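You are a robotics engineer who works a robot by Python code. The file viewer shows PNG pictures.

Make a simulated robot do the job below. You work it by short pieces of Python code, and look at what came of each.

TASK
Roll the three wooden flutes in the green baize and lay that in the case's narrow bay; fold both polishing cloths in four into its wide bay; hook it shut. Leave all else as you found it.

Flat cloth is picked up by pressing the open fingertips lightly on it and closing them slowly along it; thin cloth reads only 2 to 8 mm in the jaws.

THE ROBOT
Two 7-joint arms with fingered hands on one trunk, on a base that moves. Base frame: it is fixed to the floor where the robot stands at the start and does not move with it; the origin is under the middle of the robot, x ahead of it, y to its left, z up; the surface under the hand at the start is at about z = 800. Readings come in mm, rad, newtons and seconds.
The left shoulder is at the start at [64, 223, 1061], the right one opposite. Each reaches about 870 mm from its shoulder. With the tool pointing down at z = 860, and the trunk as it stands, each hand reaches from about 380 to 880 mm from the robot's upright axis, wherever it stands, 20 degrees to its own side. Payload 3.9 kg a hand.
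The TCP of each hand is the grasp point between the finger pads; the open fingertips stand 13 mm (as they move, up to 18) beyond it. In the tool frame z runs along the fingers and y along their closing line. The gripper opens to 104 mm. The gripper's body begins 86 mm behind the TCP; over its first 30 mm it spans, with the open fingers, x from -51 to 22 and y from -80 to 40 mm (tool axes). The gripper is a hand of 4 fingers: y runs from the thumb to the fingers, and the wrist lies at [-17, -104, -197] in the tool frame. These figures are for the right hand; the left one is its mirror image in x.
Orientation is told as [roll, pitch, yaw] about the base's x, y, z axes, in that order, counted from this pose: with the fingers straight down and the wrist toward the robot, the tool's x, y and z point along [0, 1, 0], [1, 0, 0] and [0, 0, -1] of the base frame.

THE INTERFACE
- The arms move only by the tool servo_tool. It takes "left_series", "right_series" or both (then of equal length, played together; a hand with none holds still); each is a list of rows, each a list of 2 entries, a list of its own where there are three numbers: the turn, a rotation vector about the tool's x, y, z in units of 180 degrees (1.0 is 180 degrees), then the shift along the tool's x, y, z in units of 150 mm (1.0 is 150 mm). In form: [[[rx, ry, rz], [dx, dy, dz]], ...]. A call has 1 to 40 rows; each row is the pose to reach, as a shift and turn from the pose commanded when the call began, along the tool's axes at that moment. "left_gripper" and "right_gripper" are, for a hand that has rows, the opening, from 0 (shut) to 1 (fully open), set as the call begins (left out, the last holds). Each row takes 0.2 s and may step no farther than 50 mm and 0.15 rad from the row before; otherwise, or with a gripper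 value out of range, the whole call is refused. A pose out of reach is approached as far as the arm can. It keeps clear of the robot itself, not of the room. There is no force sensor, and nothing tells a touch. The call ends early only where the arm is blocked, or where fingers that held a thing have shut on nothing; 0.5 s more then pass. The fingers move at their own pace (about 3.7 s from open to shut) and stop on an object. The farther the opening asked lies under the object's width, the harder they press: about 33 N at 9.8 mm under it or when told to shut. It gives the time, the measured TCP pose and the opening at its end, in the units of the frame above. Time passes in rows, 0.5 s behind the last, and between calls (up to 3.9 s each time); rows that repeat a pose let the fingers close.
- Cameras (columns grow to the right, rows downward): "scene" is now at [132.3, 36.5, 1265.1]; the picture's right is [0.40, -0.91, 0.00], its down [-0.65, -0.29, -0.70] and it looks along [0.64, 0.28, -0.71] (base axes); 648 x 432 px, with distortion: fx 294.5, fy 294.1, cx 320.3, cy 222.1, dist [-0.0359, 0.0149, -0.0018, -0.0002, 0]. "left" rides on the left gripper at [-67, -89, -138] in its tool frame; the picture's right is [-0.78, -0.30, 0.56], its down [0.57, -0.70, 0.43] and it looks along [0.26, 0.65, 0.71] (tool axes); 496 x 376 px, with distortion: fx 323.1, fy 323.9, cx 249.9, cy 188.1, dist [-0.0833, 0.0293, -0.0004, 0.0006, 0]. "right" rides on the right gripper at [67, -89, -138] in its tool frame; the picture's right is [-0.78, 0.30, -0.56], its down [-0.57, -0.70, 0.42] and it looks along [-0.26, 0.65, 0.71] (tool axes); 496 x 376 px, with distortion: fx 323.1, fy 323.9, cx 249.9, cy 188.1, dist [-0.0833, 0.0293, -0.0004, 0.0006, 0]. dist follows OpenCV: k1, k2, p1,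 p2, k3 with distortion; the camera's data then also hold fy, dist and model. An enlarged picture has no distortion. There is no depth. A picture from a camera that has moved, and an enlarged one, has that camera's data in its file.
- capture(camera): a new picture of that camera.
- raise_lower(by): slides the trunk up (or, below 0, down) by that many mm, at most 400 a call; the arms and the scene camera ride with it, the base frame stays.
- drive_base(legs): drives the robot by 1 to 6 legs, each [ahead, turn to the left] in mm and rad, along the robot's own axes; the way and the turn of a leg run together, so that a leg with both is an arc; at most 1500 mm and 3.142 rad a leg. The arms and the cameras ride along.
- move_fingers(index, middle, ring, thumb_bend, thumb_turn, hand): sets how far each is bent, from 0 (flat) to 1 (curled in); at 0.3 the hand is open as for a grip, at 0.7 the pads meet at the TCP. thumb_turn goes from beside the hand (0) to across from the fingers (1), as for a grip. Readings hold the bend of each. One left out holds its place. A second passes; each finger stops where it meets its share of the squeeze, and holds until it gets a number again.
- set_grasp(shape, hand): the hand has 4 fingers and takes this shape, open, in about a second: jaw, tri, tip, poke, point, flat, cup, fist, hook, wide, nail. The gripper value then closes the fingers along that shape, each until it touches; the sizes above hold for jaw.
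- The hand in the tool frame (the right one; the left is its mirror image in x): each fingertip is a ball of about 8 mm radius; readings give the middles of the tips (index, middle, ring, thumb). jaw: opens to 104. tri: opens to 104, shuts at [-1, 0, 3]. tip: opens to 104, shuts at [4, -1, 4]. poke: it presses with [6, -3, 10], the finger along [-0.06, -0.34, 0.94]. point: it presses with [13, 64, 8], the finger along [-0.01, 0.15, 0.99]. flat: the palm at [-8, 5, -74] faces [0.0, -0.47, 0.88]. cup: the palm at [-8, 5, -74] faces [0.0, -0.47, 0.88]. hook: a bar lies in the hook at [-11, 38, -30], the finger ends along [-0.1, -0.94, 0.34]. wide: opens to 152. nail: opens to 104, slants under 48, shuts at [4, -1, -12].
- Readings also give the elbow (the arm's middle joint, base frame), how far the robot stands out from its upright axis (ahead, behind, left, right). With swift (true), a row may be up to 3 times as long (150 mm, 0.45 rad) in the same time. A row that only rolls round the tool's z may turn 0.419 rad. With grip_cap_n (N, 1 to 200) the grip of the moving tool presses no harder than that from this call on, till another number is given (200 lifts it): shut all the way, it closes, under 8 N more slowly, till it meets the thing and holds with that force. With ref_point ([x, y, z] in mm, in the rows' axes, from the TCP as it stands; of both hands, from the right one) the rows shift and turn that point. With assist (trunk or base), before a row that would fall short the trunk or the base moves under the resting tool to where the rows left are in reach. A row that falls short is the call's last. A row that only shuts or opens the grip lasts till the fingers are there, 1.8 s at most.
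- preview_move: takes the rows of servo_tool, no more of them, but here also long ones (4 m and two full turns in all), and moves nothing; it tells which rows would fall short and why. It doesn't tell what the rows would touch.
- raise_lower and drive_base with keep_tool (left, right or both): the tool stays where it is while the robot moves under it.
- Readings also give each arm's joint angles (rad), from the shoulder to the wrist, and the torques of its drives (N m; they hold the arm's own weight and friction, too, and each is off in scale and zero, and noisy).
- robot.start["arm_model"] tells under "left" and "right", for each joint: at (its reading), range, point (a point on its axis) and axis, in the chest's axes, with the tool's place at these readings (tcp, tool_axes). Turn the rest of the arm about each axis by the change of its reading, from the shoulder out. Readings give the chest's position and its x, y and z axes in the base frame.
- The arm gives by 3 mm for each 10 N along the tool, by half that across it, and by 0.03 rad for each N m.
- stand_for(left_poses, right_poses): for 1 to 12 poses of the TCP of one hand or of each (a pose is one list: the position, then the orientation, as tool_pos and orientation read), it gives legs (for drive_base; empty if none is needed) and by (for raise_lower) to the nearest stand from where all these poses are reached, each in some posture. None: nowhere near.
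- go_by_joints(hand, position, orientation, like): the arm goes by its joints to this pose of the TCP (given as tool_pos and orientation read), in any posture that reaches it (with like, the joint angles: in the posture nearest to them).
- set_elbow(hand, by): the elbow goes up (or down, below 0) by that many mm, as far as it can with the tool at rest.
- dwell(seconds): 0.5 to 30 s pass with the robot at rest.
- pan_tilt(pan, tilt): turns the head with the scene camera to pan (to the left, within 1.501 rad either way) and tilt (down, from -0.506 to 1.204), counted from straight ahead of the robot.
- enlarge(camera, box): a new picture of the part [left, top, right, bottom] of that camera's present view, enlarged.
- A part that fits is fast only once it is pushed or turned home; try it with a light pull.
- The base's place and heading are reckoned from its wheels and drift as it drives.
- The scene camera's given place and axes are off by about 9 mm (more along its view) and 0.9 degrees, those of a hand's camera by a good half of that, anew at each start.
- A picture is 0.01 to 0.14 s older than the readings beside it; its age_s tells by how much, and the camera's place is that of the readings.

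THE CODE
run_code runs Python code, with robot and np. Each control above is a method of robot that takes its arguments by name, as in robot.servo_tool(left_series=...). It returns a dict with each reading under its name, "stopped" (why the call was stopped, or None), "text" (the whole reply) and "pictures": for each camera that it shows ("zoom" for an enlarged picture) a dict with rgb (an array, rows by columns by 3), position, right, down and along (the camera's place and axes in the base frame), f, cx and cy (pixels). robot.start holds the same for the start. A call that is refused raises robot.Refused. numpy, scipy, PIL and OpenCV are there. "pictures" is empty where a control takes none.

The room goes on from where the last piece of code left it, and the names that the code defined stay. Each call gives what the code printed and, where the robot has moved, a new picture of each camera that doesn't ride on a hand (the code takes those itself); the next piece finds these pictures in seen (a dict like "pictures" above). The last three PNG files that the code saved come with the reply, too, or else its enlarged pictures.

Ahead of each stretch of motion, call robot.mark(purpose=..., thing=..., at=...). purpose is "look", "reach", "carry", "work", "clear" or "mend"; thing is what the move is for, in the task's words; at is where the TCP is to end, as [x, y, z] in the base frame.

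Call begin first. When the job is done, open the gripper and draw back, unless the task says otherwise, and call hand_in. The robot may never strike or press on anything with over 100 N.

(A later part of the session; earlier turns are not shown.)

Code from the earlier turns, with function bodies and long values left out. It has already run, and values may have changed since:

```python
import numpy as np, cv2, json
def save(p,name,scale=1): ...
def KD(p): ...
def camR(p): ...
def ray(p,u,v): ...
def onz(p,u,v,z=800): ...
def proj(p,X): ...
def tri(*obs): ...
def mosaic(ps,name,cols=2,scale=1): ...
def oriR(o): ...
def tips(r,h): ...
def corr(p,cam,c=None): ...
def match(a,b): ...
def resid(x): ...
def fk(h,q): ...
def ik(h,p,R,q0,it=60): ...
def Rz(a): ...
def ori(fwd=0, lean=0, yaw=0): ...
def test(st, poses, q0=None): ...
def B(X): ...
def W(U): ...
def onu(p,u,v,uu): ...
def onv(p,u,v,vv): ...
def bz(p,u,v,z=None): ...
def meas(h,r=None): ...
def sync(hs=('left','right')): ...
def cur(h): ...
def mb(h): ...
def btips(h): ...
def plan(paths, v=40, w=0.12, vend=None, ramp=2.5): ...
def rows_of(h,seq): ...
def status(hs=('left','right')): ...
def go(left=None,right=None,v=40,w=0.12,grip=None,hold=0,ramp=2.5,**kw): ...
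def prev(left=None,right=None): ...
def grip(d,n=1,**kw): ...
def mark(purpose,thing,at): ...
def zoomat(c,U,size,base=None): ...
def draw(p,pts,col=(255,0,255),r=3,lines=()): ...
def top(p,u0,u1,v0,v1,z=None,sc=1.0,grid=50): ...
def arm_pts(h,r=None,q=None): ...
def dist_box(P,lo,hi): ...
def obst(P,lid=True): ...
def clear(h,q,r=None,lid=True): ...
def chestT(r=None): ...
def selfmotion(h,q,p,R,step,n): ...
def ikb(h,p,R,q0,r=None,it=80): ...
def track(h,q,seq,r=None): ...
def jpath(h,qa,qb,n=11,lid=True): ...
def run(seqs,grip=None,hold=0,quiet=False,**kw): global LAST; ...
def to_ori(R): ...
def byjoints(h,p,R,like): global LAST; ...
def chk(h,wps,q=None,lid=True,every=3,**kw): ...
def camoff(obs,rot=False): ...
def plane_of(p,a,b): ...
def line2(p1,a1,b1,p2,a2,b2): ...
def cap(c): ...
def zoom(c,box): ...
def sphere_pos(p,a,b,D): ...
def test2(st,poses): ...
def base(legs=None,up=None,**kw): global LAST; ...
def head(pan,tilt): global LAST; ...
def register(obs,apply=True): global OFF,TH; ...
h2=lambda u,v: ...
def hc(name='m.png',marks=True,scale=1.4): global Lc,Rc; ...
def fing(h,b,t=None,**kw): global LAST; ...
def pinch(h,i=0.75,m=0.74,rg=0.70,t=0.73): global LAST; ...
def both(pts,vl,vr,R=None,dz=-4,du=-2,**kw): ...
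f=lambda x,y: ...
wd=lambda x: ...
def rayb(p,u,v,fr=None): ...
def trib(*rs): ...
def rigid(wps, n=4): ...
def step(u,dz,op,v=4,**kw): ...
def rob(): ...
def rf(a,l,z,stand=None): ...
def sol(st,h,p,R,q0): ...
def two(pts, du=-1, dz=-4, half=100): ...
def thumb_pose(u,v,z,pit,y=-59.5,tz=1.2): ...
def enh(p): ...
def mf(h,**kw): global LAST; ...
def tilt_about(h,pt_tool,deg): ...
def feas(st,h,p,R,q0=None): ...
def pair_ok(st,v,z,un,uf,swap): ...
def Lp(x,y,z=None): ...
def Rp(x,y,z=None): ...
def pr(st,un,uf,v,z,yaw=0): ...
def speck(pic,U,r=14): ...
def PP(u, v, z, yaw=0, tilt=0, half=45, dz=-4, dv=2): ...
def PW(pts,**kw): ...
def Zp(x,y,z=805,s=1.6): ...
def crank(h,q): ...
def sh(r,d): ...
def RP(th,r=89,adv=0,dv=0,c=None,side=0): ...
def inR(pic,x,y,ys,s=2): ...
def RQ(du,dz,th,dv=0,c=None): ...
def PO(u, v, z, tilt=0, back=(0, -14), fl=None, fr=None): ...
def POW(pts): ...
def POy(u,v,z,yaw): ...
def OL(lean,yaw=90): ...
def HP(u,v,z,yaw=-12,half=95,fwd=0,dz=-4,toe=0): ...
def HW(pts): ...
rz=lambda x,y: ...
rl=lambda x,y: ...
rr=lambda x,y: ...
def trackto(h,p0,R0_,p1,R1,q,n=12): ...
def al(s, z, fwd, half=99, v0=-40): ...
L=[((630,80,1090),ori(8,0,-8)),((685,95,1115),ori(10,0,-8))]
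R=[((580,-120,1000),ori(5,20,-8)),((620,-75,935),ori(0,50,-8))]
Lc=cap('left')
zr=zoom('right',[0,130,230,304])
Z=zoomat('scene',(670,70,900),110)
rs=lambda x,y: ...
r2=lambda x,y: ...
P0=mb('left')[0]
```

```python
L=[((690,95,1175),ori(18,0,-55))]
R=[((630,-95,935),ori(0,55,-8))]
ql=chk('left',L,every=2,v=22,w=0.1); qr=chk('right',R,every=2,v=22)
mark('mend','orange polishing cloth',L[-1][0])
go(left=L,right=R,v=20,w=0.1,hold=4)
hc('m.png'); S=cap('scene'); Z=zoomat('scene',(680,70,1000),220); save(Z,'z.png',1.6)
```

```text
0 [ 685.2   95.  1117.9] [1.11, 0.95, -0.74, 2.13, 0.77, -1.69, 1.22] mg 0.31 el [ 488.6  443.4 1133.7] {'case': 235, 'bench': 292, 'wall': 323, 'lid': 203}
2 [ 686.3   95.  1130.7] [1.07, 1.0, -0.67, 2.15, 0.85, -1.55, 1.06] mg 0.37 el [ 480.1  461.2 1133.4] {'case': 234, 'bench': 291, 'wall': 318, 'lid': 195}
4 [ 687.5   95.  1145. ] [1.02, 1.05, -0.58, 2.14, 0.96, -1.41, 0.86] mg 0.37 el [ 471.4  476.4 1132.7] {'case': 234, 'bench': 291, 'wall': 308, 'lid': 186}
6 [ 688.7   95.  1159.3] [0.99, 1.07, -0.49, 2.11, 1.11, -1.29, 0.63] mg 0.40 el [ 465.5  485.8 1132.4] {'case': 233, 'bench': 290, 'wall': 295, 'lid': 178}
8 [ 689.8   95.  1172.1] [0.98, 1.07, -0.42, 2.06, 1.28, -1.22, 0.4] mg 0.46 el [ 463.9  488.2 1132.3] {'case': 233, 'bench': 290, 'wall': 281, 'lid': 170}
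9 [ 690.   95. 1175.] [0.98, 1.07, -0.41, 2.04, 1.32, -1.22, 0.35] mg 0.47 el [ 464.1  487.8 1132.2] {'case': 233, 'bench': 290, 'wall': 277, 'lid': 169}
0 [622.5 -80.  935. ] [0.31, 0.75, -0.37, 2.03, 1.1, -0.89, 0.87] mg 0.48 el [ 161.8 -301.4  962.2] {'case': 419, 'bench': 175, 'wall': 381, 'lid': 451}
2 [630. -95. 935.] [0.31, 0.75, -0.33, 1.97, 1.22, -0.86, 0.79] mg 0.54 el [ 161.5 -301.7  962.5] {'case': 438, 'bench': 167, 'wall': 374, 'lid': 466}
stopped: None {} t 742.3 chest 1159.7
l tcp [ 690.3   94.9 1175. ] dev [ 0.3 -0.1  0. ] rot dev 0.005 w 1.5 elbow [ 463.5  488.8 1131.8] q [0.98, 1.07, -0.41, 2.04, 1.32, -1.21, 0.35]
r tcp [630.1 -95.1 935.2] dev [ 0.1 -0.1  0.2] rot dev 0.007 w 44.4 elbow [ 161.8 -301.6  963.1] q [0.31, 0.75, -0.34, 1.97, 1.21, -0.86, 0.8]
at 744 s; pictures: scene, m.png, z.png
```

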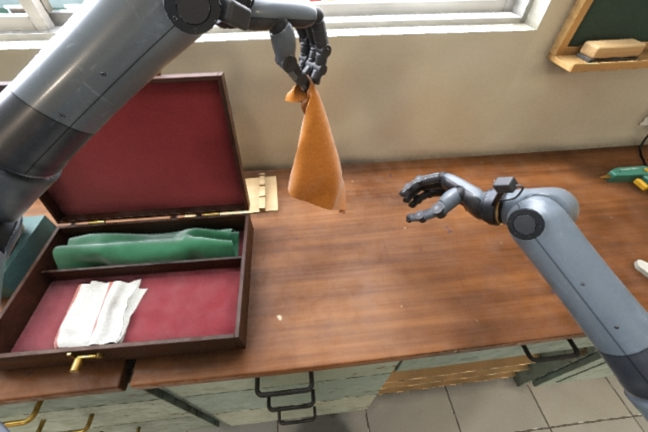

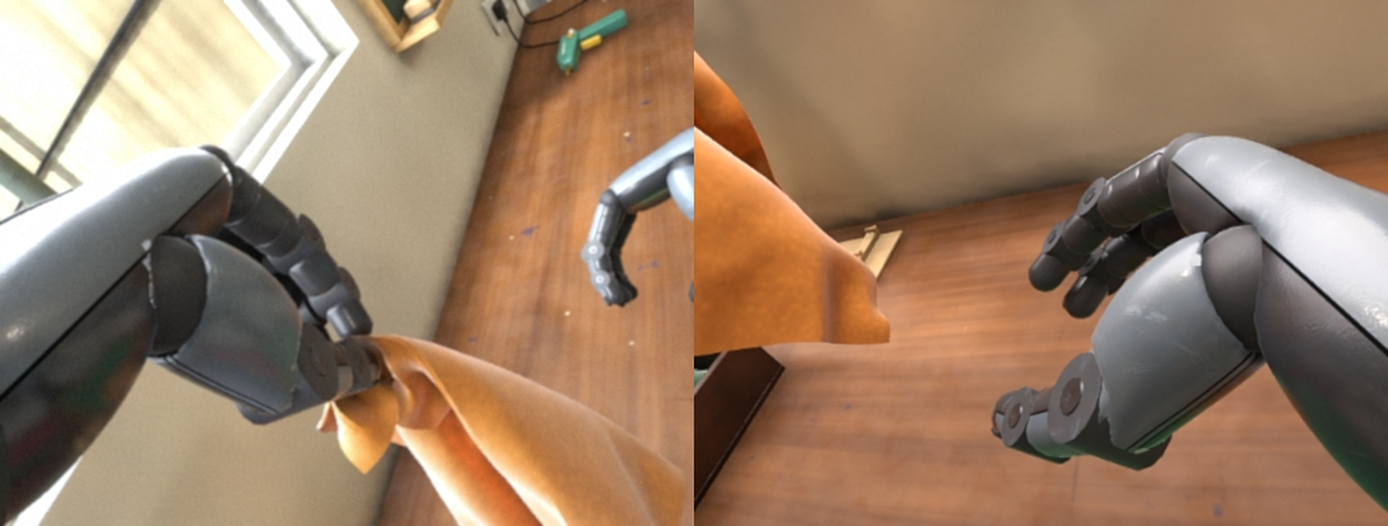

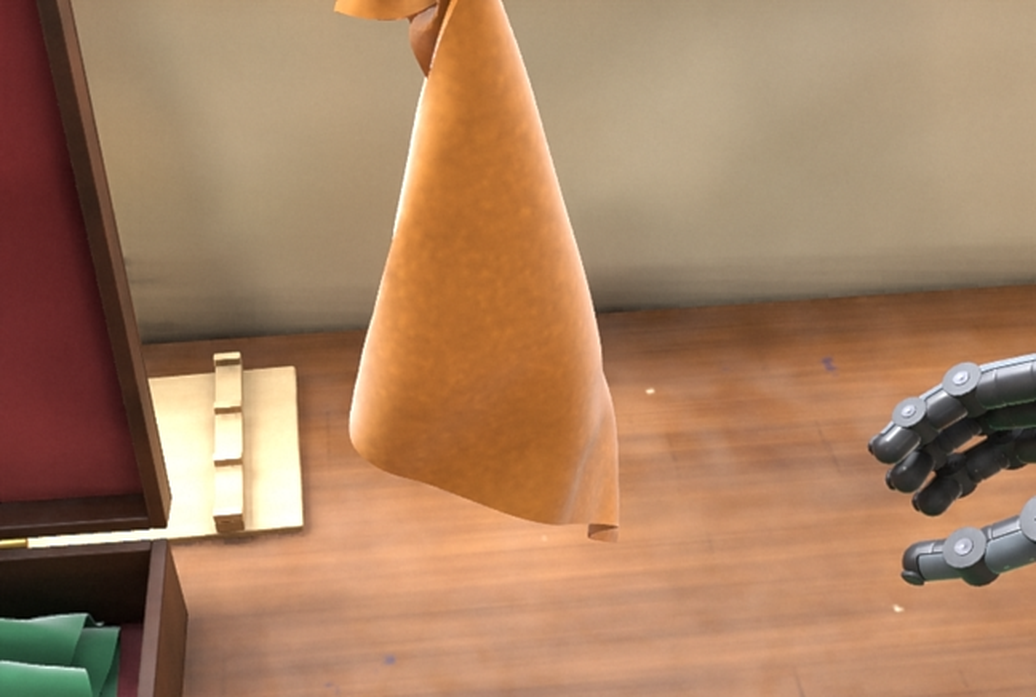

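```python
zr=zoom('right',[40,150,190,264]); save(zr,'m.png',2.2)
Z=zoomat('scene',(680,25,915),70); save(Z,'z.png',1.6)
```

```text
at 744 s; pictures: m.png, z.png
```

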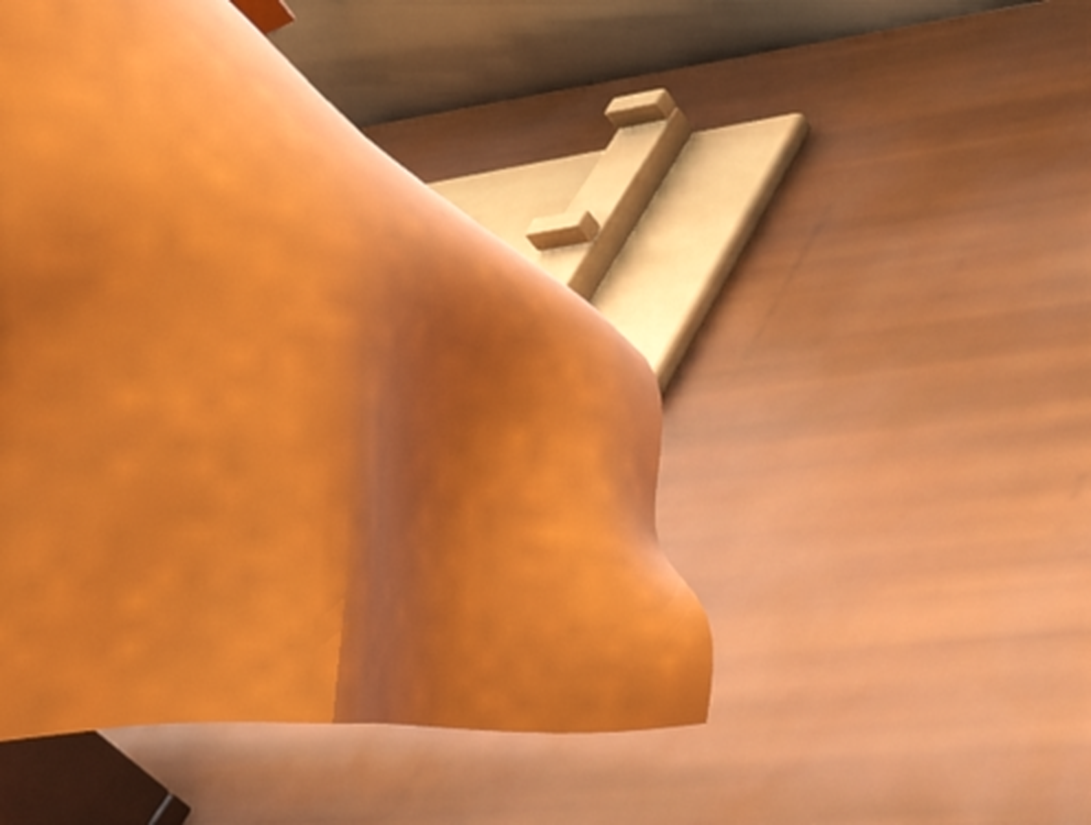

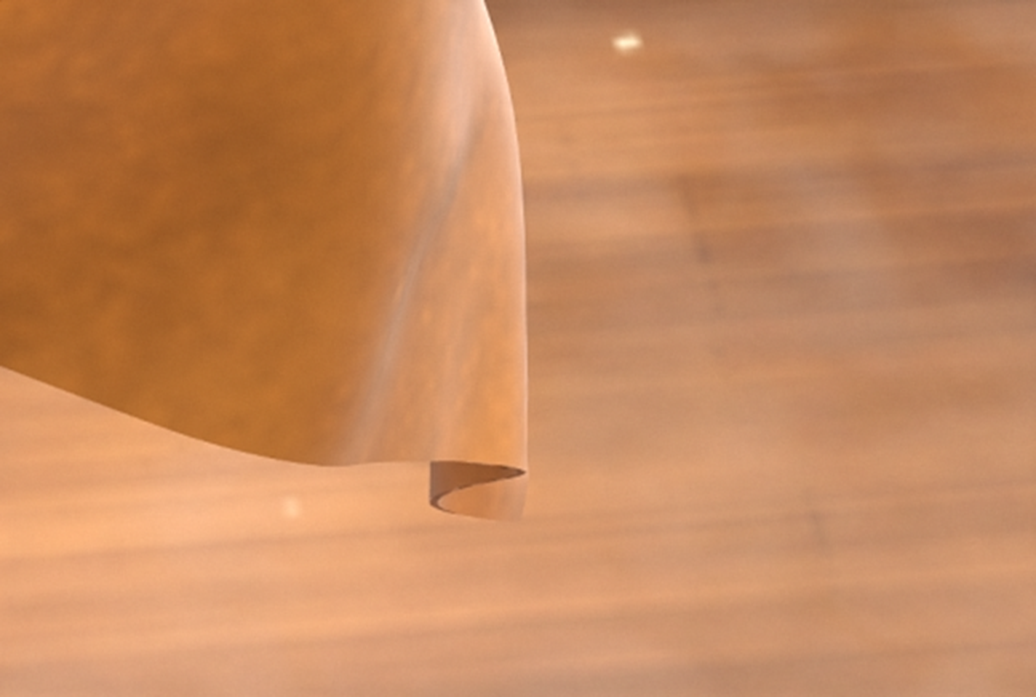

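```python
rs=lambda x,y: rayb(Z,x/1.6,y/1.6); r2=lambda x,y: rayb(zr,x/2.2,y/2.2)
P0=mb('left')[0]
for nm,a,b in (('D',(521,520),(707,722)),('lobe-D',(525,470),(707,722)),('lobe',(525,470),(335,720)),('low',(432,505),(560,733)),('low',(432,505),(440,728))):
    X,e=trib(rs(*a),r2(*b)); print(nm,X.round(0),e,np.linalg.norm(X-P0).round())
print(B(zr['position']),B(Z['position']))
o,d=rs(521,520)
for z in (870,890,910,930): X=o+d*(z-o[2])/d[2]; print(X.round(0),(proj(zr,W(X))[0]*2.2).round(0),np.linalg.norm(X-P0).round())
o,d=rs(525,470)
for z in (890,910,930,950): X=o+d*(z-o[2])/d[2]; print(X.round(0),(proj(zr,W(X))[0]*2.2).round(0),np.linalg.norm(X-P0).round())
```

```text
D [661.  26. 897.] [1.9, 1.9] 288.0
lobe-D [662.  25. 901.] [5.4, 5.4] 284.0
lobe [634.  32. 935.] [2.0, 2.0] 254.0
low [656.  40. 905.] [3.3, 3.3] 278.0
low [647.  42. 917.] [1.9, 1.9] 267.0
[ 529.8 -154.3 1067.7] [ 239.7  123.3 1359.1]
[688.  20. 870.] [941. 652.] 314.0
[670.  24. 890.] [780. 677.] 294.0
[652.  29. 910.] [589. 707.] 276.0
[633.  33. 930.] [356. 743.] 259.0
[680.  22. 890.] [827. 610.] 294.0
[661.  27. 910.] [643. 636.] 275.0
[642.  31. 930.] [419. 667.] 258.0
[624.  35. 950.] [142. 706.] 242.0
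at 744 s; pictures: none, as the robot has not moved
```

```python
for lean,yaw in ((90,15),(95,20),(90,0)):
    Rr=ori(0,lean,yaw); T=np.array([664,36,917.])
    print(lean,yaw,Rr.round(2).T.tolist())
    chk('right',[(T-Rr[:,2]*60,Rr),(T,Rr)],every=4,v=20,w=0.1)
```

```text
90 15 [[-0.0, 0.0, 1.0], [0.97, 0.26, 0.0], [-0.26, 0.97, -0.0]]
0 [633.4 -94.1 934. ] [0.32, 0.74, -0.33, 1.93, 1.29, -0.86, 0.74] mg 0.58 el [ 166.2 -299.7  962.1] {'case': 443, 'bench': 162, 'wall': 368, 'lid': 466}
4 [661.4 -77.6 925. ] [0.48, 0.56, -0.26, 1.52, 1.78, -1.02, 0.32] mg 0.96 el [ 222.3 -265.8  955.5] {'case': 444, 'bench': 110, 'wall': 311, 'lid': 455}
8 [679.5 -23.3 917. ] [0.65, 0.34, -0.22, 1.08, 2.0, -1.23, 0.09] mg 0.74 el [ 283.5 -211.2  960.8] {'case': 392, 'bench': 53, 'wall': 265, 'lid': 398}
12 [664.  36. 917.] [0.56, 0.3, -0.3, 1.27, 1.94, -1.09, 0.16] mg 0.70 el [ 264.  -198.2  939.5] {'case': 333, 'bench': 53, 'wall': 280, 'lid': 344}
95 20 [[0.03, -0.08, 1.0], [0.94, 0.34, 0.0], [-0.34, 0.94, 0.09]]
0 [633.6 -94.6 933.6] [0.32, 0.74, -0.33, 1.93, 1.29, -0.86, 0.74] mg 0.58 el [ 166.5 -299.8  962.3] {'case': 444, 'bench': 162, 'wall': 368, 'lid': 466}
4 [662.8 -83.  922.1] [0.5, 0.56, -0.26, 1.47, 1.8, -1.05, 0.31] mg 0.96 el [ 227.3 -266.4  958.8] {'case': 450, 'bench': 108, 'wall': 307, 'lid': 460}
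8 [683.1 -42.2 912.6] [0.77, 0.32, -0.18, 0.82, 2.05, -1.38, -0.0] mg 0.62 el [ 312.6 -205.6  985.8] {'case': 410, 'bench': 40, 'wall': 251, 'lid': 414}
12 [667.4  29.  916.1] [0.65, 0.25, -0.25, 1.05, 2.03, -1.25, 0.08] mg 0.65 el [ 291.  -187.1  955.5] {'case': 338, 'bench': 35, 'wall': 263, 'lid': 346}
13 [664.  36. 917.] [0.64, 0.25, -0.26, 1.08, 2.03, -1.23, 0.09] mg 0.65 el [ 286.6 -186.3  951.4] {'case': 331, 'bench': 36, 'wall': 267, 'lid': 340}
90 0 [[0.0, 0.0, 1.0], [1.0, 0.0, 0.0], [0.0, 1.0, -0.0]]
0 [632.1 -93.7 933.9] [0.31, 0.74, -0.33, 1.95, 1.27, -0.85, 0.76] mg 0.57 el [ 162.7 -298.8  960.1] {'case': 441, 'bench': 161, 'wall': 371, 'lid': 466}
4 [651.8 -71.3 923.5] [0.34, 0.55, -0.25, 1.68, 1.7, -0.85, 0.42] mg 0.83 el [ 185.5 -260.6  935. ] {'case': 428, 'bench': 99, 'wall': 342, 'lid': 451}
8 [664.   -6.1 917. ] [0.36, 0.36, -0.26, 1.54, 1.83, -0.85, 0.28] mg 0.76 el [ 207.3 -212.4  915. ] {'case': 361, 'bench': 53, 'wall': 322, 'lid': 384}
11 [664.  36. 917.] [0.36, 0.32, -0.34, 1.58, 1.76, -0.76, 0.32] mg 0.72 el [ 209.1 -199.9  910.3] {'case': 320, 'bench': 53, 'wall': 322, 'lid': 345}
at 744 s; pictures: none, as the robot has not moved
```

```python
Rr=ori(0,90,10); T=np.array([664,36,917.])
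mark('mend','orange polishing cloth',T)
go(right=[(T-Rr[:,2]*45,Rr)],v=20,w=0.1)
Rc=cap('right'); Z=zoomat('scene',(660,20,920),90); mosaic([Rc,Z],'m.png',scale=1.4)
```

```text
stopped: None {} t 745.7 chest 1159.7
r tcp [672.3  -7.7 917.1] dev [0.5 0.6 0.1] rot dev 0.004 w 44.4 elbow [ 253.  -208.4  937. ] q [0.52, 0.33, -0.22, 1.29, 1.92, -1.09, 0.17]
at 746 s; pictures: scene, m.png
```

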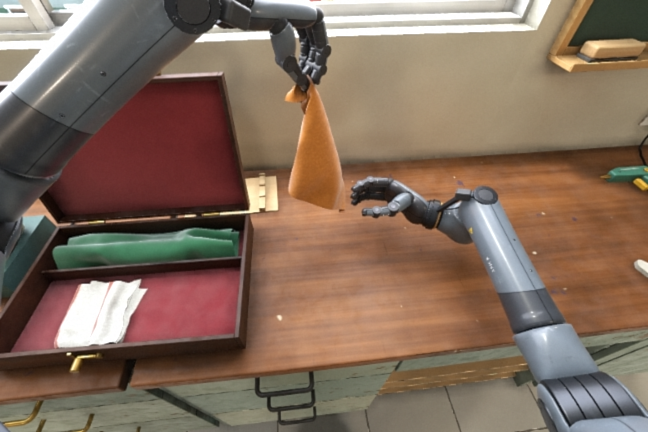

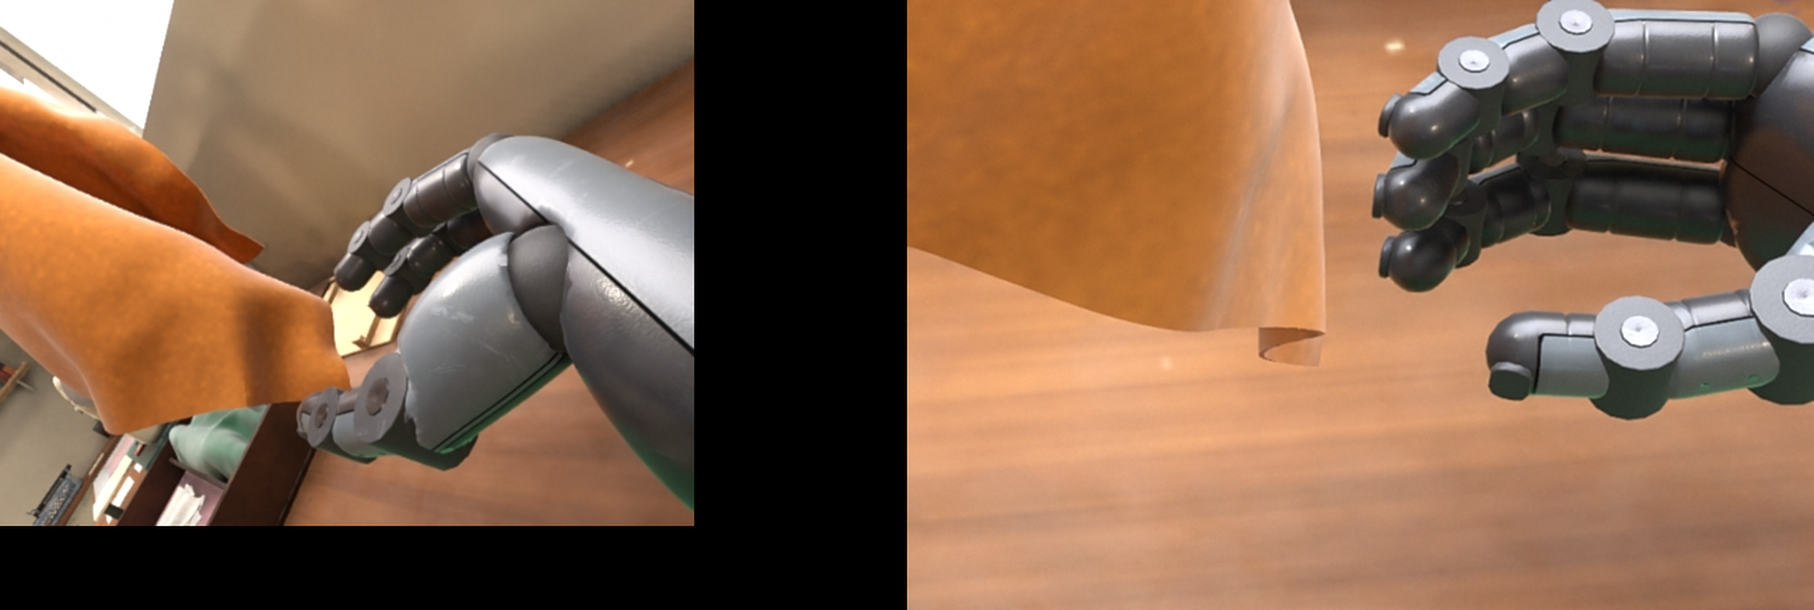

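```python
rs2=lambda x,y: rayb(Z,(x-907.2)/1.4,y/1.4); r3=lambda x,y: rayb(Rc,x/1.4,y/1.4)
tp=btips('right'); print(tp.round(1))
print([(proj(Z,W(t))[0]*1.4+[907.2,0]).round(0).tolist() for t in tp]); print([(proj(Rc,W(t))[0]*1.4).round(0).tolist() for t in tp])
print('D',trib(rs2(1319,366),r3(351,391)),trib(r2(707,722),r3(351,391)))
print('lobe',trib(rs2(1324,332),r3(243,407)))
print('h1',trib(r2(712,630),r3(344,360)),'h2',trib(r2(655,530),r3(333,338)),'h3',trib(r2(660,390),r3(329,303)))
print('B',trib(r2(293,18),r3(264,247)))
for U in [(664,36,917),(662,40,917),(661,26,897)]: print((proj(Rc,W(U))[0]*1.4).round(0),(proj(Z,W(U))[0]*1.4+[907.2,0]).round(0))
```

```text
[[700.8   1.  927.5]
 [701.2   2.  905.9]
 [702.3  -2.8 885.7]
 [641.5 -10.  917.3]]
[[1418.0, 138.0], [1405.0, 210.0], [1418.0, 270.0], [1520.0, 368.0]]
[[354.0, 276.0], [391.0, 303.0], [432.0, 324.0], [326.0, 417.0]]
D (array([666.1,  26.1, 895.5]), [0.3, 0.3]) (array([666.6,  33.7, 890.1]), [2.4, 2.4])
lobe (array([637.9,  32. , 935.1]), [0.8, 0.8])
h1 (array([674.5,  29.7, 900.7]), [4.2, 4.2]) h2 (array([684.8,  39.3, 907.2]), [3.8, 3.8]) h3 (array([698.7,  38.6, 917.5]), [3.8, 3.8])
B (array([733.3,  92.1, 955.6]), [0.7, 0.7])
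[302. 372.] [1280.  308.]
[296. 377.] [1262.  316.]
[344. 399.] [1324.  380.]
at 746 s; pictures: none, as the robot has not moved
```

```python
Rr=ori(0,88,12); T=np.array([675,68,972.])
L=[((660,90,1175),ori(18,0,-115))]
R=[(T-Rr[:,2]*68,Rr)]
ql=chk('left',L,every=3,v=20,w=0.1); qr=chk('right',R,every=2,v=22)
mark('mend','orange polishing cloth',T)
go(left=L,right=R,v=20,w=0.1,hold=5)
Rc=cap('right'); Z=zoomat('scene',(670,60,1000),130); mosaic([Rc,Z],'m.png',scale=1.4)
```

```text
0 [ 688.9   94.8 1175. ] [0.98, 1.07, -0.4, 2.03, 1.35, -1.21, 0.3] mg 0.48 el [ 464.3  487.9 1131.9] {'case': 233, 'bench': 290, 'wall': 274, 'lid': 167}
3 [ 681.6   93.6 1175. ] [0.99, 1.03, -0.34, 1.92, 1.6, -1.25, -0.02] mg 0.59 el [ 469.3  479.  1128. ] {'case': 229, 'bench': 286, 'wall': 253, 'lid': 151}
6 [ 673.7   92.3 1175. ] [1.03, 0.95, -0.31, 1.76, 1.81, -1.38, -0.33] mg 0.63 el [ 480.8  458.1 1127. ] {'case': 228, 'bench': 285, 'wall': 226, 'lid': 137}
9 [ 665.8   91.  1175. ] [1.11, 0.86, -0.3, 1.58, 1.96, -1.56, -0.58] mg 0.45 el [ 494.4  429.3 1132.6] {'case': 234, 'bench': 291, 'wall': 191, 'lid': 128}
12 [ 660.   90. 1175.] [1.18, 0.79, -0.31, 1.44, 2.04, -1.71, -0.74] mg 0.30 el [ 503.5  404.8 1141.1] {'case': 242, 'bench': 299, 'wall': 168, 'lid': 126}
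0 [673.9  -7.2 923.7] [0.53, 0.33, -0.23, 1.3, 1.92, -1.09, 0.19] mg 0.73 el [ 254.9 -209.5  938.5] {'case': 374, 'bench': 61, 'wall': 284, 'lid': 384}
2 [683.   -1.9 954.1] [0.58, 0.35, -0.24, 1.33, 1.9, -1.08, 0.26] mg 0.75 el [ 266.6 -214.2  949.1] {'case': 375, 'bench': 95, 'wall': 272, 'lid': 378}
4 [689.1   1.5 974.4] [0.62, 0.36, -0.25, 1.34, 1.89, -1.08, 0.3] mg 0.76 el [ 275.4 -216.8  957.2] {'case': 377, 'bench': 118, 'wall': 264, 'lid': 374}
stopped: None {} t 749.9 chest 1159.7
l tcp [ 660.1   90.  1175.8] dev [0.1 0.  0.8] rot dev 0.004 w 1.5 elbow [ 503.9  402.2 1139.1] q [1.18, 0.78, -0.3, 1.44, 2.02, -1.72, -0.73]
r tcp [689.5   1.4 974.9] dev [ 0.3 -0.1  0.5] rot dev 0.003 w 44.4 elbow [ 275.6 -216.1  957.1] q [0.62, 0.36, -0.24, 1.34, 1.88, -1.08, 0.3]
at 750 s; pictures: scene, m.png
```

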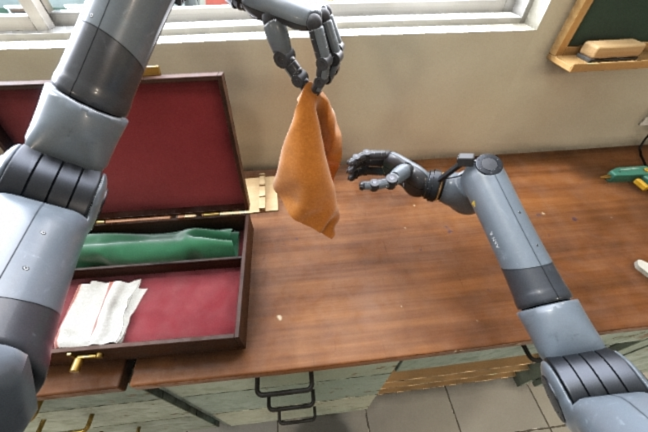

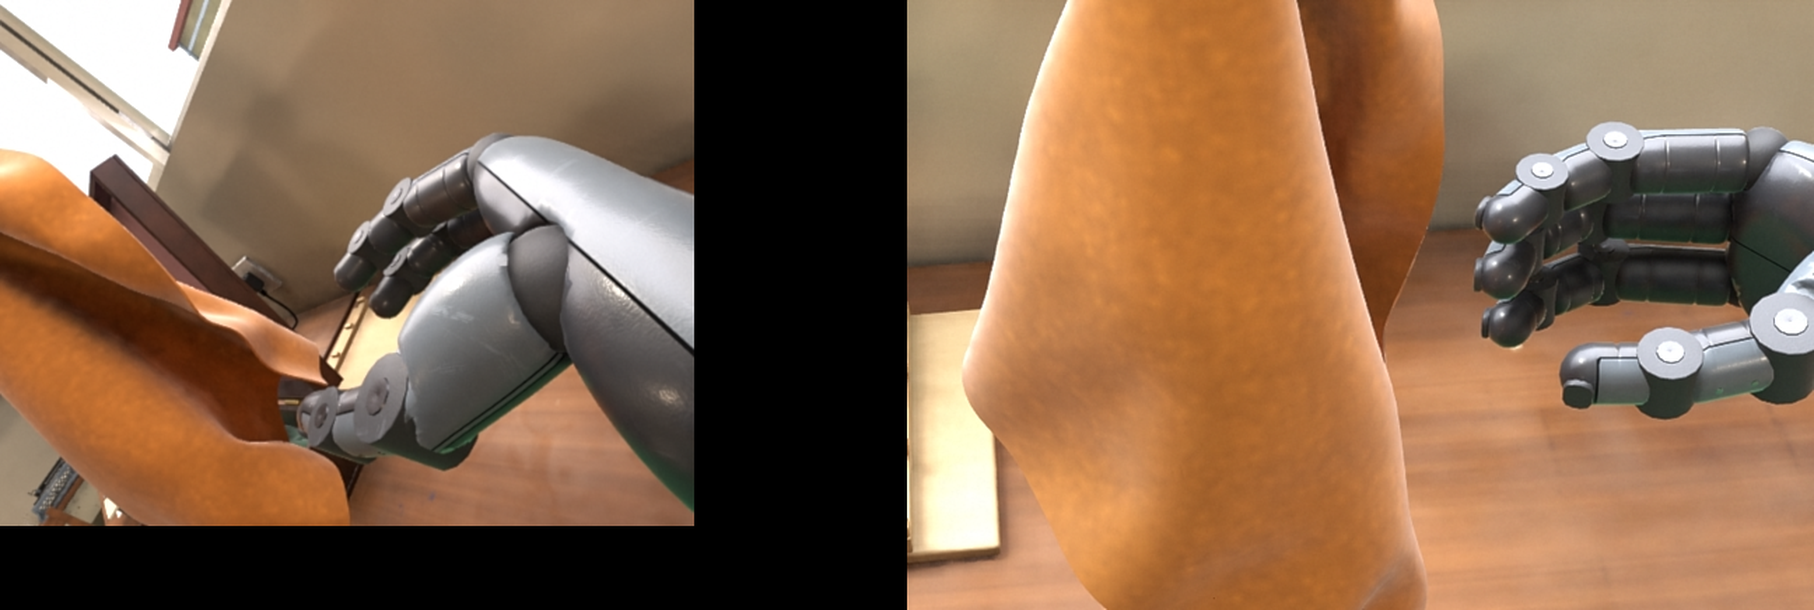

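```python
zr=zoom('right',[110,170,290,306]); Lc=cap('left'); save(zr,'z.png',2.2); save(Lc,'m.png',2.2)
for U in [(679,51,956),(660,90,956),(690,70,956),(675,68,972)]: print(U,(proj(zr,W(U))[0]*2.2).round(0),(proj(Lc,W(U))[0]*2.2).round(0),(proj(Z,W(U))[0]*1.4+[907.2,0]).round(0))
```

```text
(679, 51, 956) [739. 663.] [778. 799.] [1385.  401.]
(660, 90, 956) [527. 805.] [874. 827.] [1258.  456.]
(690, 70, 956) [708. 583.] [793. 850.] [1316.  380.]
(675, 68, 972) [550. 626.] [795. 807.] [1329.  373.]
at 750 s; pictures: z.png, m.png
```

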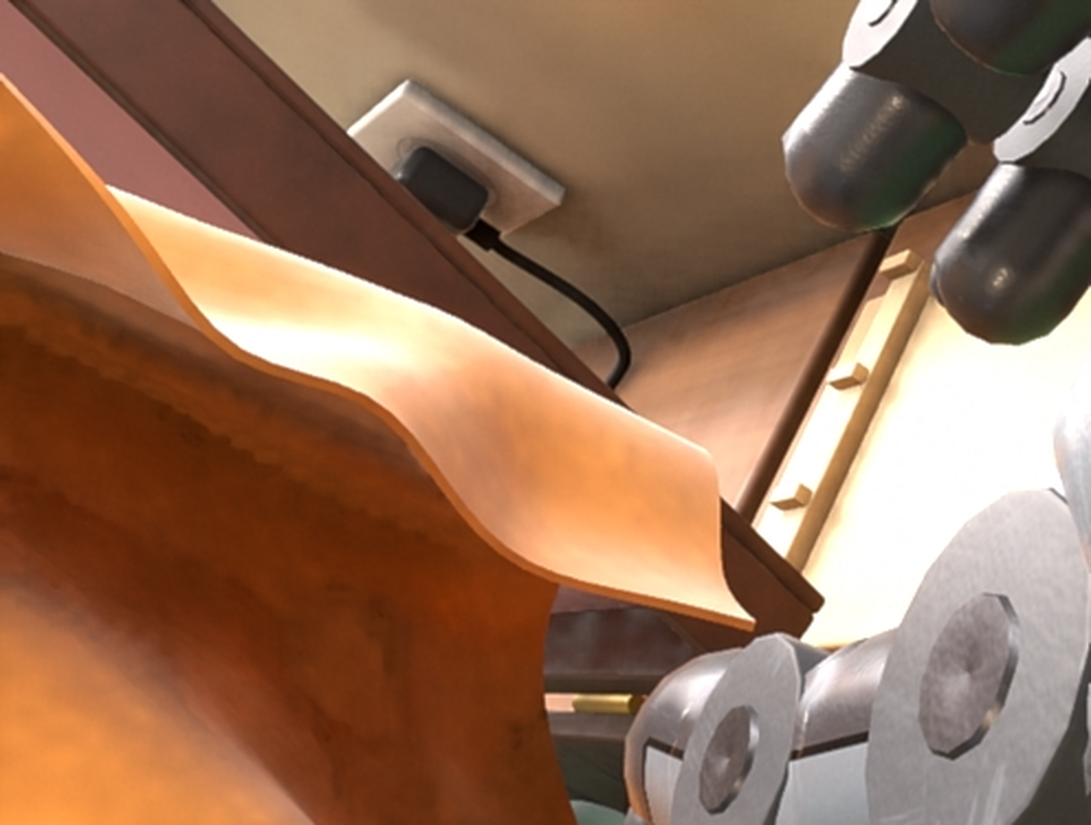

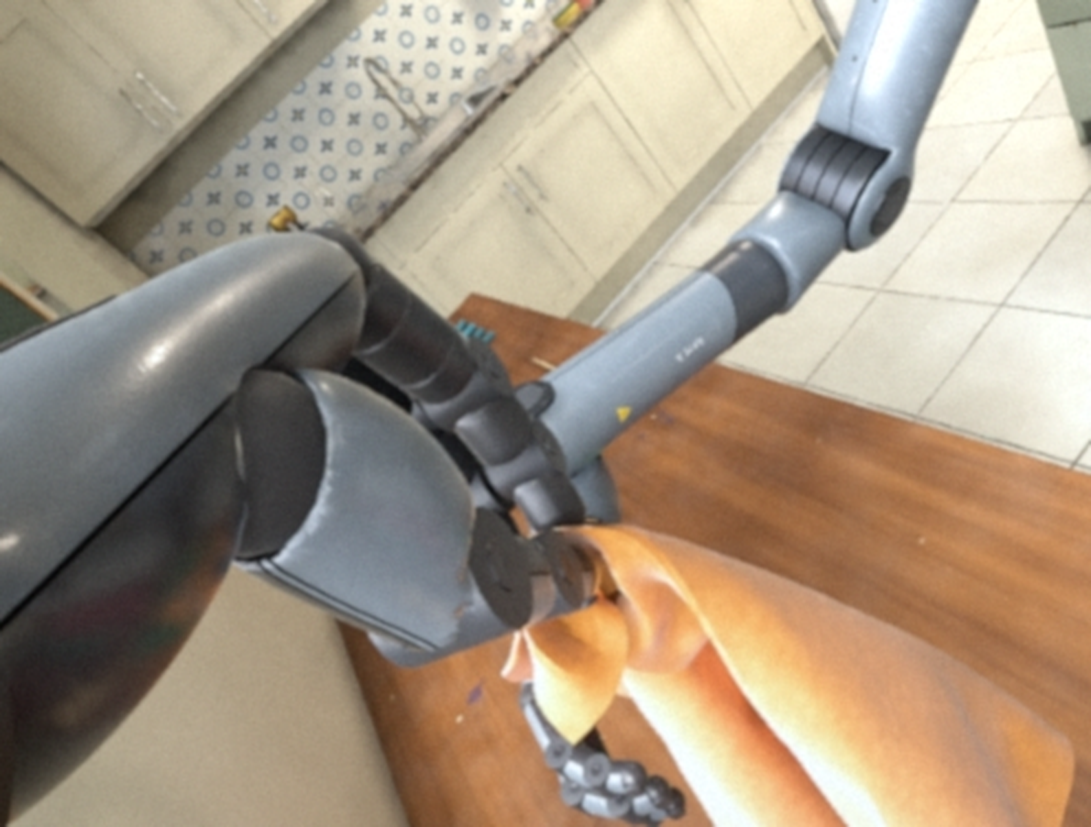

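```python
r2=lambda x,y: rayb(zr,x/2.2,y/2.2)
se=[(1437,20),(1443,100),(1441,170),(1428,230),(1410,275),(1395,305),(1385,330),(1383,350)]
seg=[np.array(a,float)*(1-t)+np.array(b,float)*t for a,b in zip(se,se[1:]) for t in np.linspace(0,1,12)]
for pt in [(0,75),(105,185),(165,280),(230,352),(370,400),(430,465),(490,545),(560,582),(660,605),(755,627)]:
    best=min(((trib(rs2(*s),r2(*pt)),s) for s in seg),key=lambda a:a[0][1][0]); print(pt,best[0][0].round(0),best[0][1],best[1].round(0))
o,d=r2(755,627)
for v in (45,52,60): print((o+d*(v-o[1])/d[1]).round(0))
o,d=r2(712,455)
for v in (70,85,100): print('lobe',(o+d*(v-o[1])/d[1]).round(0))
o,d=r2(720,570)
for v in (60,70,80): print('hem',(o+d*(v-o[1])/d[1]).round(0))
print(B(zr['position']))
```

```text
(0, 75) [ 684.   39. 1056.] [0.4, 0.4] [1442.   93.]
(105, 185) [ 681.   38. 1042.] [0.4, 0.4] [1442.  145.]
(165, 280) [ 677.   40. 1032.] [0.2, 0.2] [1437.  186.]
(230, 352) [ 675.   41. 1023.] [0.2, 0.2] [1430.  219.]
(370, 400) [ 679.   43. 1009.] [0.0, 0.0] [1418.  255.]
(430, 465) [678.  47. 999.] [0.1, 0.1] [1405.  286.]
(490, 545) [675.  52. 988.] [0.1, 0.1] [1387.  325.]
(560, 582) [676.  53. 979.] [0.0, 0.0] [1383.  348.]
(660, 605) [681.  51. 970.] [2.7, 2.7] [1383.  350.]
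(755, 627) [686.  49. 961.] [5.7, 5.7] [1383.  350.]
[682.  45. 959.]
[684.  52. 956.]
[686.  60. 952.]
lobe [704.  70. 963.]
lobe [709.  85. 958.]
lobe [714. 100. 952.]
hem [689.  60. 959.]
hem [692.  70. 955.]
hem [695.  80. 951.]
[ 627.9 -147.8 1045.4]
at 750 s; pictures: none, as the robot has not moved
```

```python
Rr=ori(0,90,-8); T=np.array([684,68,977.])
R=[(T-Rr[:,2]*35,ori(0,90,-5)),(T,Rr)]
qr=chk('right',R,every=2,v=14)
mark('mend','orange polishing cloth',T)
go(right=R,v=14,w=0.1,grip={'right':38})
Rc=cap('right'); Z=zoomat('scene',(670,60,990),100); mosaic([Rc,Z],'m.png',scale=1.4); print(btips('right').round(0))
```

```text
0 [687.2   5.  974.8] [0.57, 0.36, -0.25, 1.41, 1.86, -1.02, 0.34] mg 0.76 el [ 263.8 -216.7  948.5] {'case': 372, 'bench': 117, 'wall': 273, 'lid': 371}
2 [680.   24.6 976.7] [0.41, 0.38, -0.34, 1.69, 1.65, -0.7, 0.55] mg 0.78 el [ 219.7 -217.3  922.8] {'case': 340, 'bench': 114, 'wall': 313, 'lid': 353}
4 [680.2  52.  977. ] [0.38, 0.37, -0.44, 1.77, 1.44, -0.53, 0.72] mg 0.74 el [ 211.  -209.9  915.4] {'case': 307, 'bench': 114, 'wall': 325, 'lid': 326}
6 [684.  68. 977.] [0.38, 0.34, -0.48, 1.77, 1.36, -0.5, 0.78] mg 0.74 el [ 215.2 -201.7  913.6] {'case': 290, 'bench': 115, 'wall': 323, 'lid': 310}
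stopped: None {} t 751.8 chest 1159.8
r tcp [684.2  68.3 976.5] dev [ 0.2  0.3 -0.5] rot dev 0.003 w 37.7 elbow [ 215.6 -204.5  915.1] q [0.39, 0.35, -0.49, 1.77, 1.37, -0.48, 0.78]
[[712.  69. 986.]
 [712.  68. 966.]
 [711.  64. 944.]
 [657.  75. 976.]]
at 752 s; pictures: scene, m.png
```

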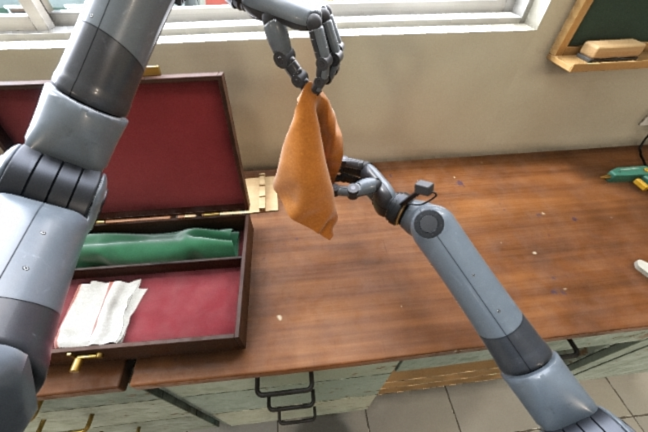

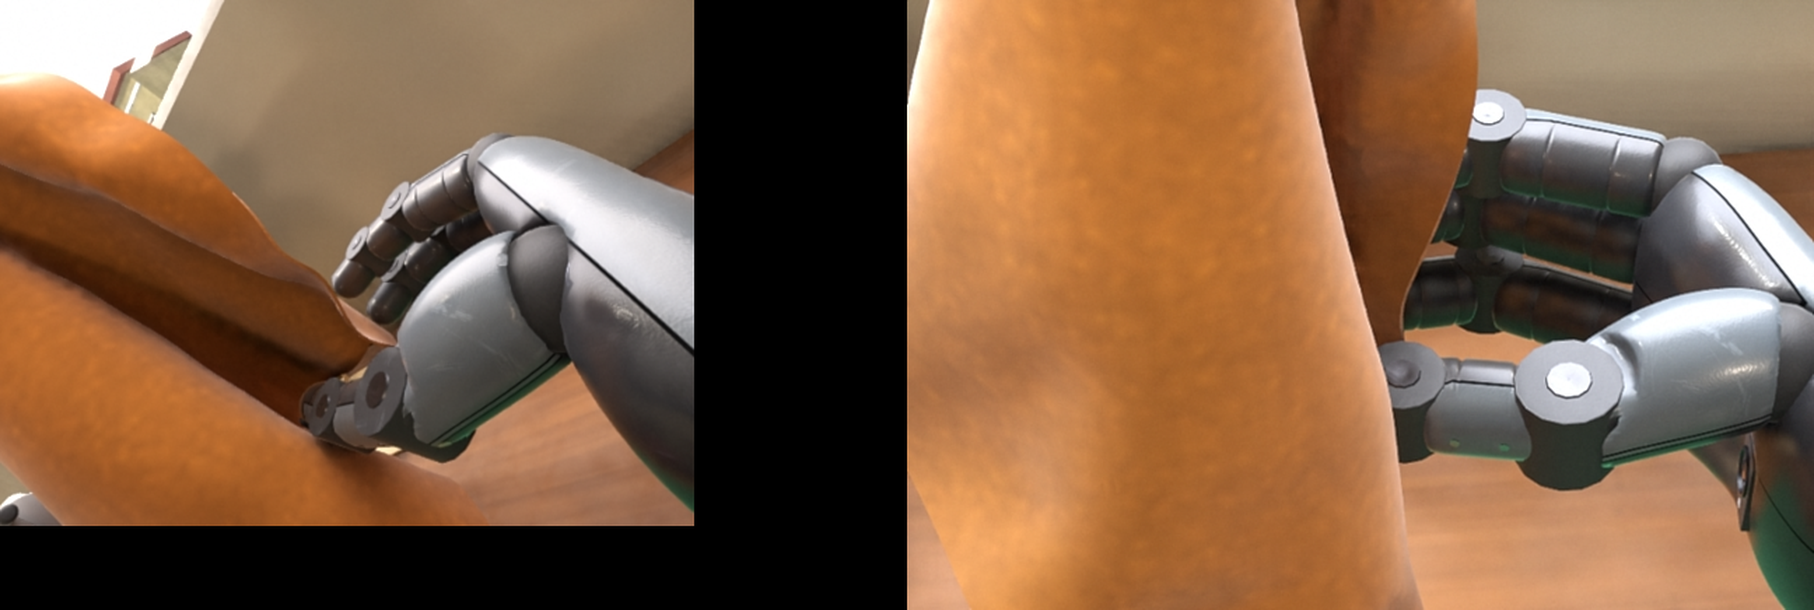

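```python
grip({'right':13},n=4); pinch('right')
Rc=cap('right'); zr=zoom('right',[170,170,330,291]); mosaic([Rc,zr],'m.png',scale=1.4)
```

```text
stopped: None {} t 754.4 chest 1159.8
r tcp [684.3  67.9 976.7] dev [ 0.3 -0.1 -0.3] rot dev 0.004 w 7.8 elbow [ 215.2 -205.6  915.1] q [0.39, 0.35, -0.49, 1.77, 1.37, -0.48, 0.78]
None 0.1 [[7.2, 2.4, -0.9], [-11.2, 1.4, -1.7], [-29.8, 8.1, 0.0], [0.9, -10.5, 3.7]] [0.73, 0.73, 0.7, 0.69, 1.0] [ 0.3 -0.1 -0.3]
at 757 s; pictures: scene, m.png
```

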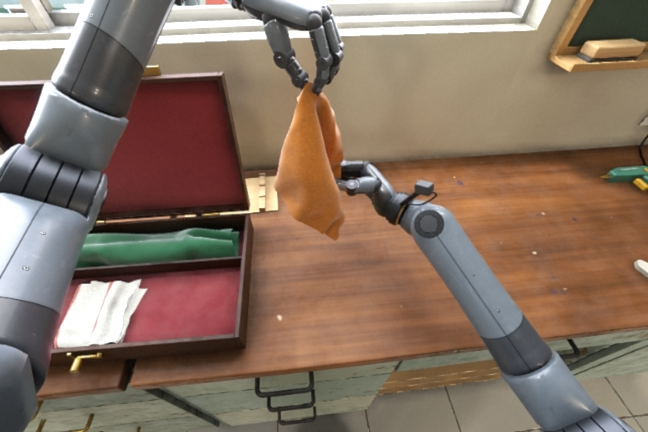

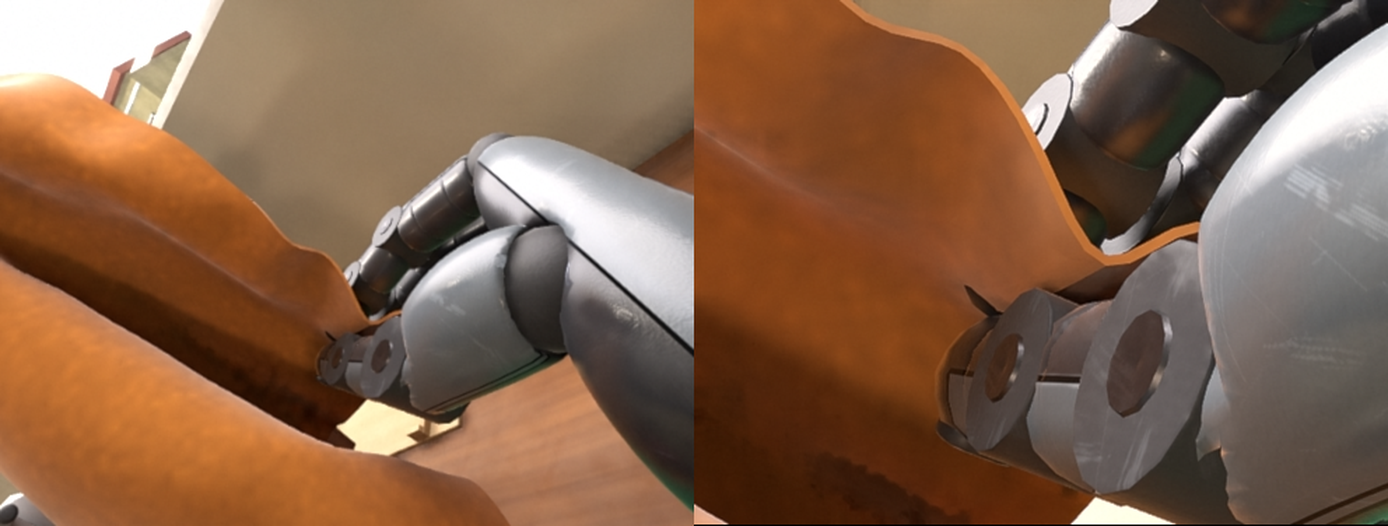

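```python
L=[((662,90,1160),ori(14,0,-105)),((664,90,1125),ori(8,0,-95)),((665,90,1085),ori(5,0,-85))]
R=[((680,15,990),ori(0,78,-8)),((670,-55,1040),ori(0,45,-8)),((660,-85,1120),ori(5,5,-8))]
pl=plan({'left':L,'right':R},v=22,w=0.11); print([round(float(np.linalg.norm(a[0]-b[0]))) for a,b in zip(pl['left'],pl['right'])])
ql=chk('left',L,every=3,v=22); qr=chk('right',R,every=3,v=22)
mark('mend','orange polishing cloth',R[-1][0])
run(pl,None,3)
hc('m.png'); S=cap('scene'); Z=zoomat('scene',(660,0,980),260); save(Z,'z.png',1.6)
```

```text
[198, 194, 189, 183, 178, 175, 172, 170, 167, 166, 166, 168, 171, 174, 177, 179]
0 [ 660.5   90.  1172.8] [1.16, 0.79, -0.3, 1.47, 2.0, -1.69, -0.7] mg 0.32 el [ 501.9  407.9 1136.7] {'case': 238, 'bench': 295, 'wall': 174, 'lid': 127}
3 [ 663.8   90.  1131. ] [1.07, 0.89, -0.39, 1.71, 1.81, -1.52, -0.45] mg 0.49 el [ 489.2  439.  1125.3] {'case': 226, 'bench': 283, 'wall': 215, 'lid': 121}
6 [ 665.   90. 1085.] [0.98, 0.94, -0.46, 1.86, 1.64, -1.4, -0.25] mg 0.61 el [ 477.   458.7 1110.5] {'case': 211, 'bench': 268, 'wall': 239, 'lid': 108}
0 [683.5  59.5 978.4] [0.39, 0.38, -0.48, 1.78, 1.35, -0.5, 0.81] mg 0.73 el [ 215.2 -211.8  918.2] {'case': 301, 'bench': 120, 'wall': 323, 'lid': 318}
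3 [678.6   1.9 995.6] [0.45, 0.56, -0.44, 1.88, 1.21, -0.69, 0.96] mg 0.63 el [ 217.2 -259.9  948.2] {'case': 373, 'bench': 155, 'wall': 328, 'lid': 375}
6 [ 672.4  -43.2 1026.1] [0.6, 0.73, -0.44, 1.95, 1.12, -0.95, 1.06] mg 0.56 el [ 236.1 -300.9  999.3] {'case': 432, 'bench': 201, 'wall': 332, 'lid': 406}
9 [ 666.8  -68.1 1061.6] [0.82, 0.84, -0.51, 1.98, 1.06, -1.23, 1.09] mg 0.54 el [ 266.2 -318.4 1056.7] {'case': 460, 'bench': 239, 'wall': 334, 'lid': 403}
12 [ 661.8  -83.3 1102.3] [1.05, 0.88, -0.64, 1.98, 0.98, -1.47, 1.06] mg 0.53 el [ 296.7 -316.6 1111.9] {'case': 470, 'bench': 281, 'wall': 340, 'lid': 387}
14 [ 660.  -85. 1120.] [1.15, 0.87, -0.7, 1.97, 0.94, -1.56, 1.04] mg 0.44 el [ 309.6 -310.3 1133.3] {'case': 469, 'bench': 299, 'wall': 343, 'lid': 377}
stopped: None {} t 761.2 chest 1160.4
l tcp [ 665.3   89.9 1085.7] dev [ 0.3 -0.1  0.7] rot dev 0.008 w 1.4 elbow [ 476.8  459.  1111.1] q [0.98, 0.94, -0.46, 1.86, 1.64, -1.4, -0.26]
r tcp [ 660.   -85.1 1120.5] dev [-0.  -0.1  0.5] rot dev 0.005 w 0.1 elbow [ 311.6 -308.2 1132. ] q [1.14, 0.86, -0.69, 1.97, 0.93, -1.58, 1.03]
at 761 s; pictures: scene, m.png, z.png
```

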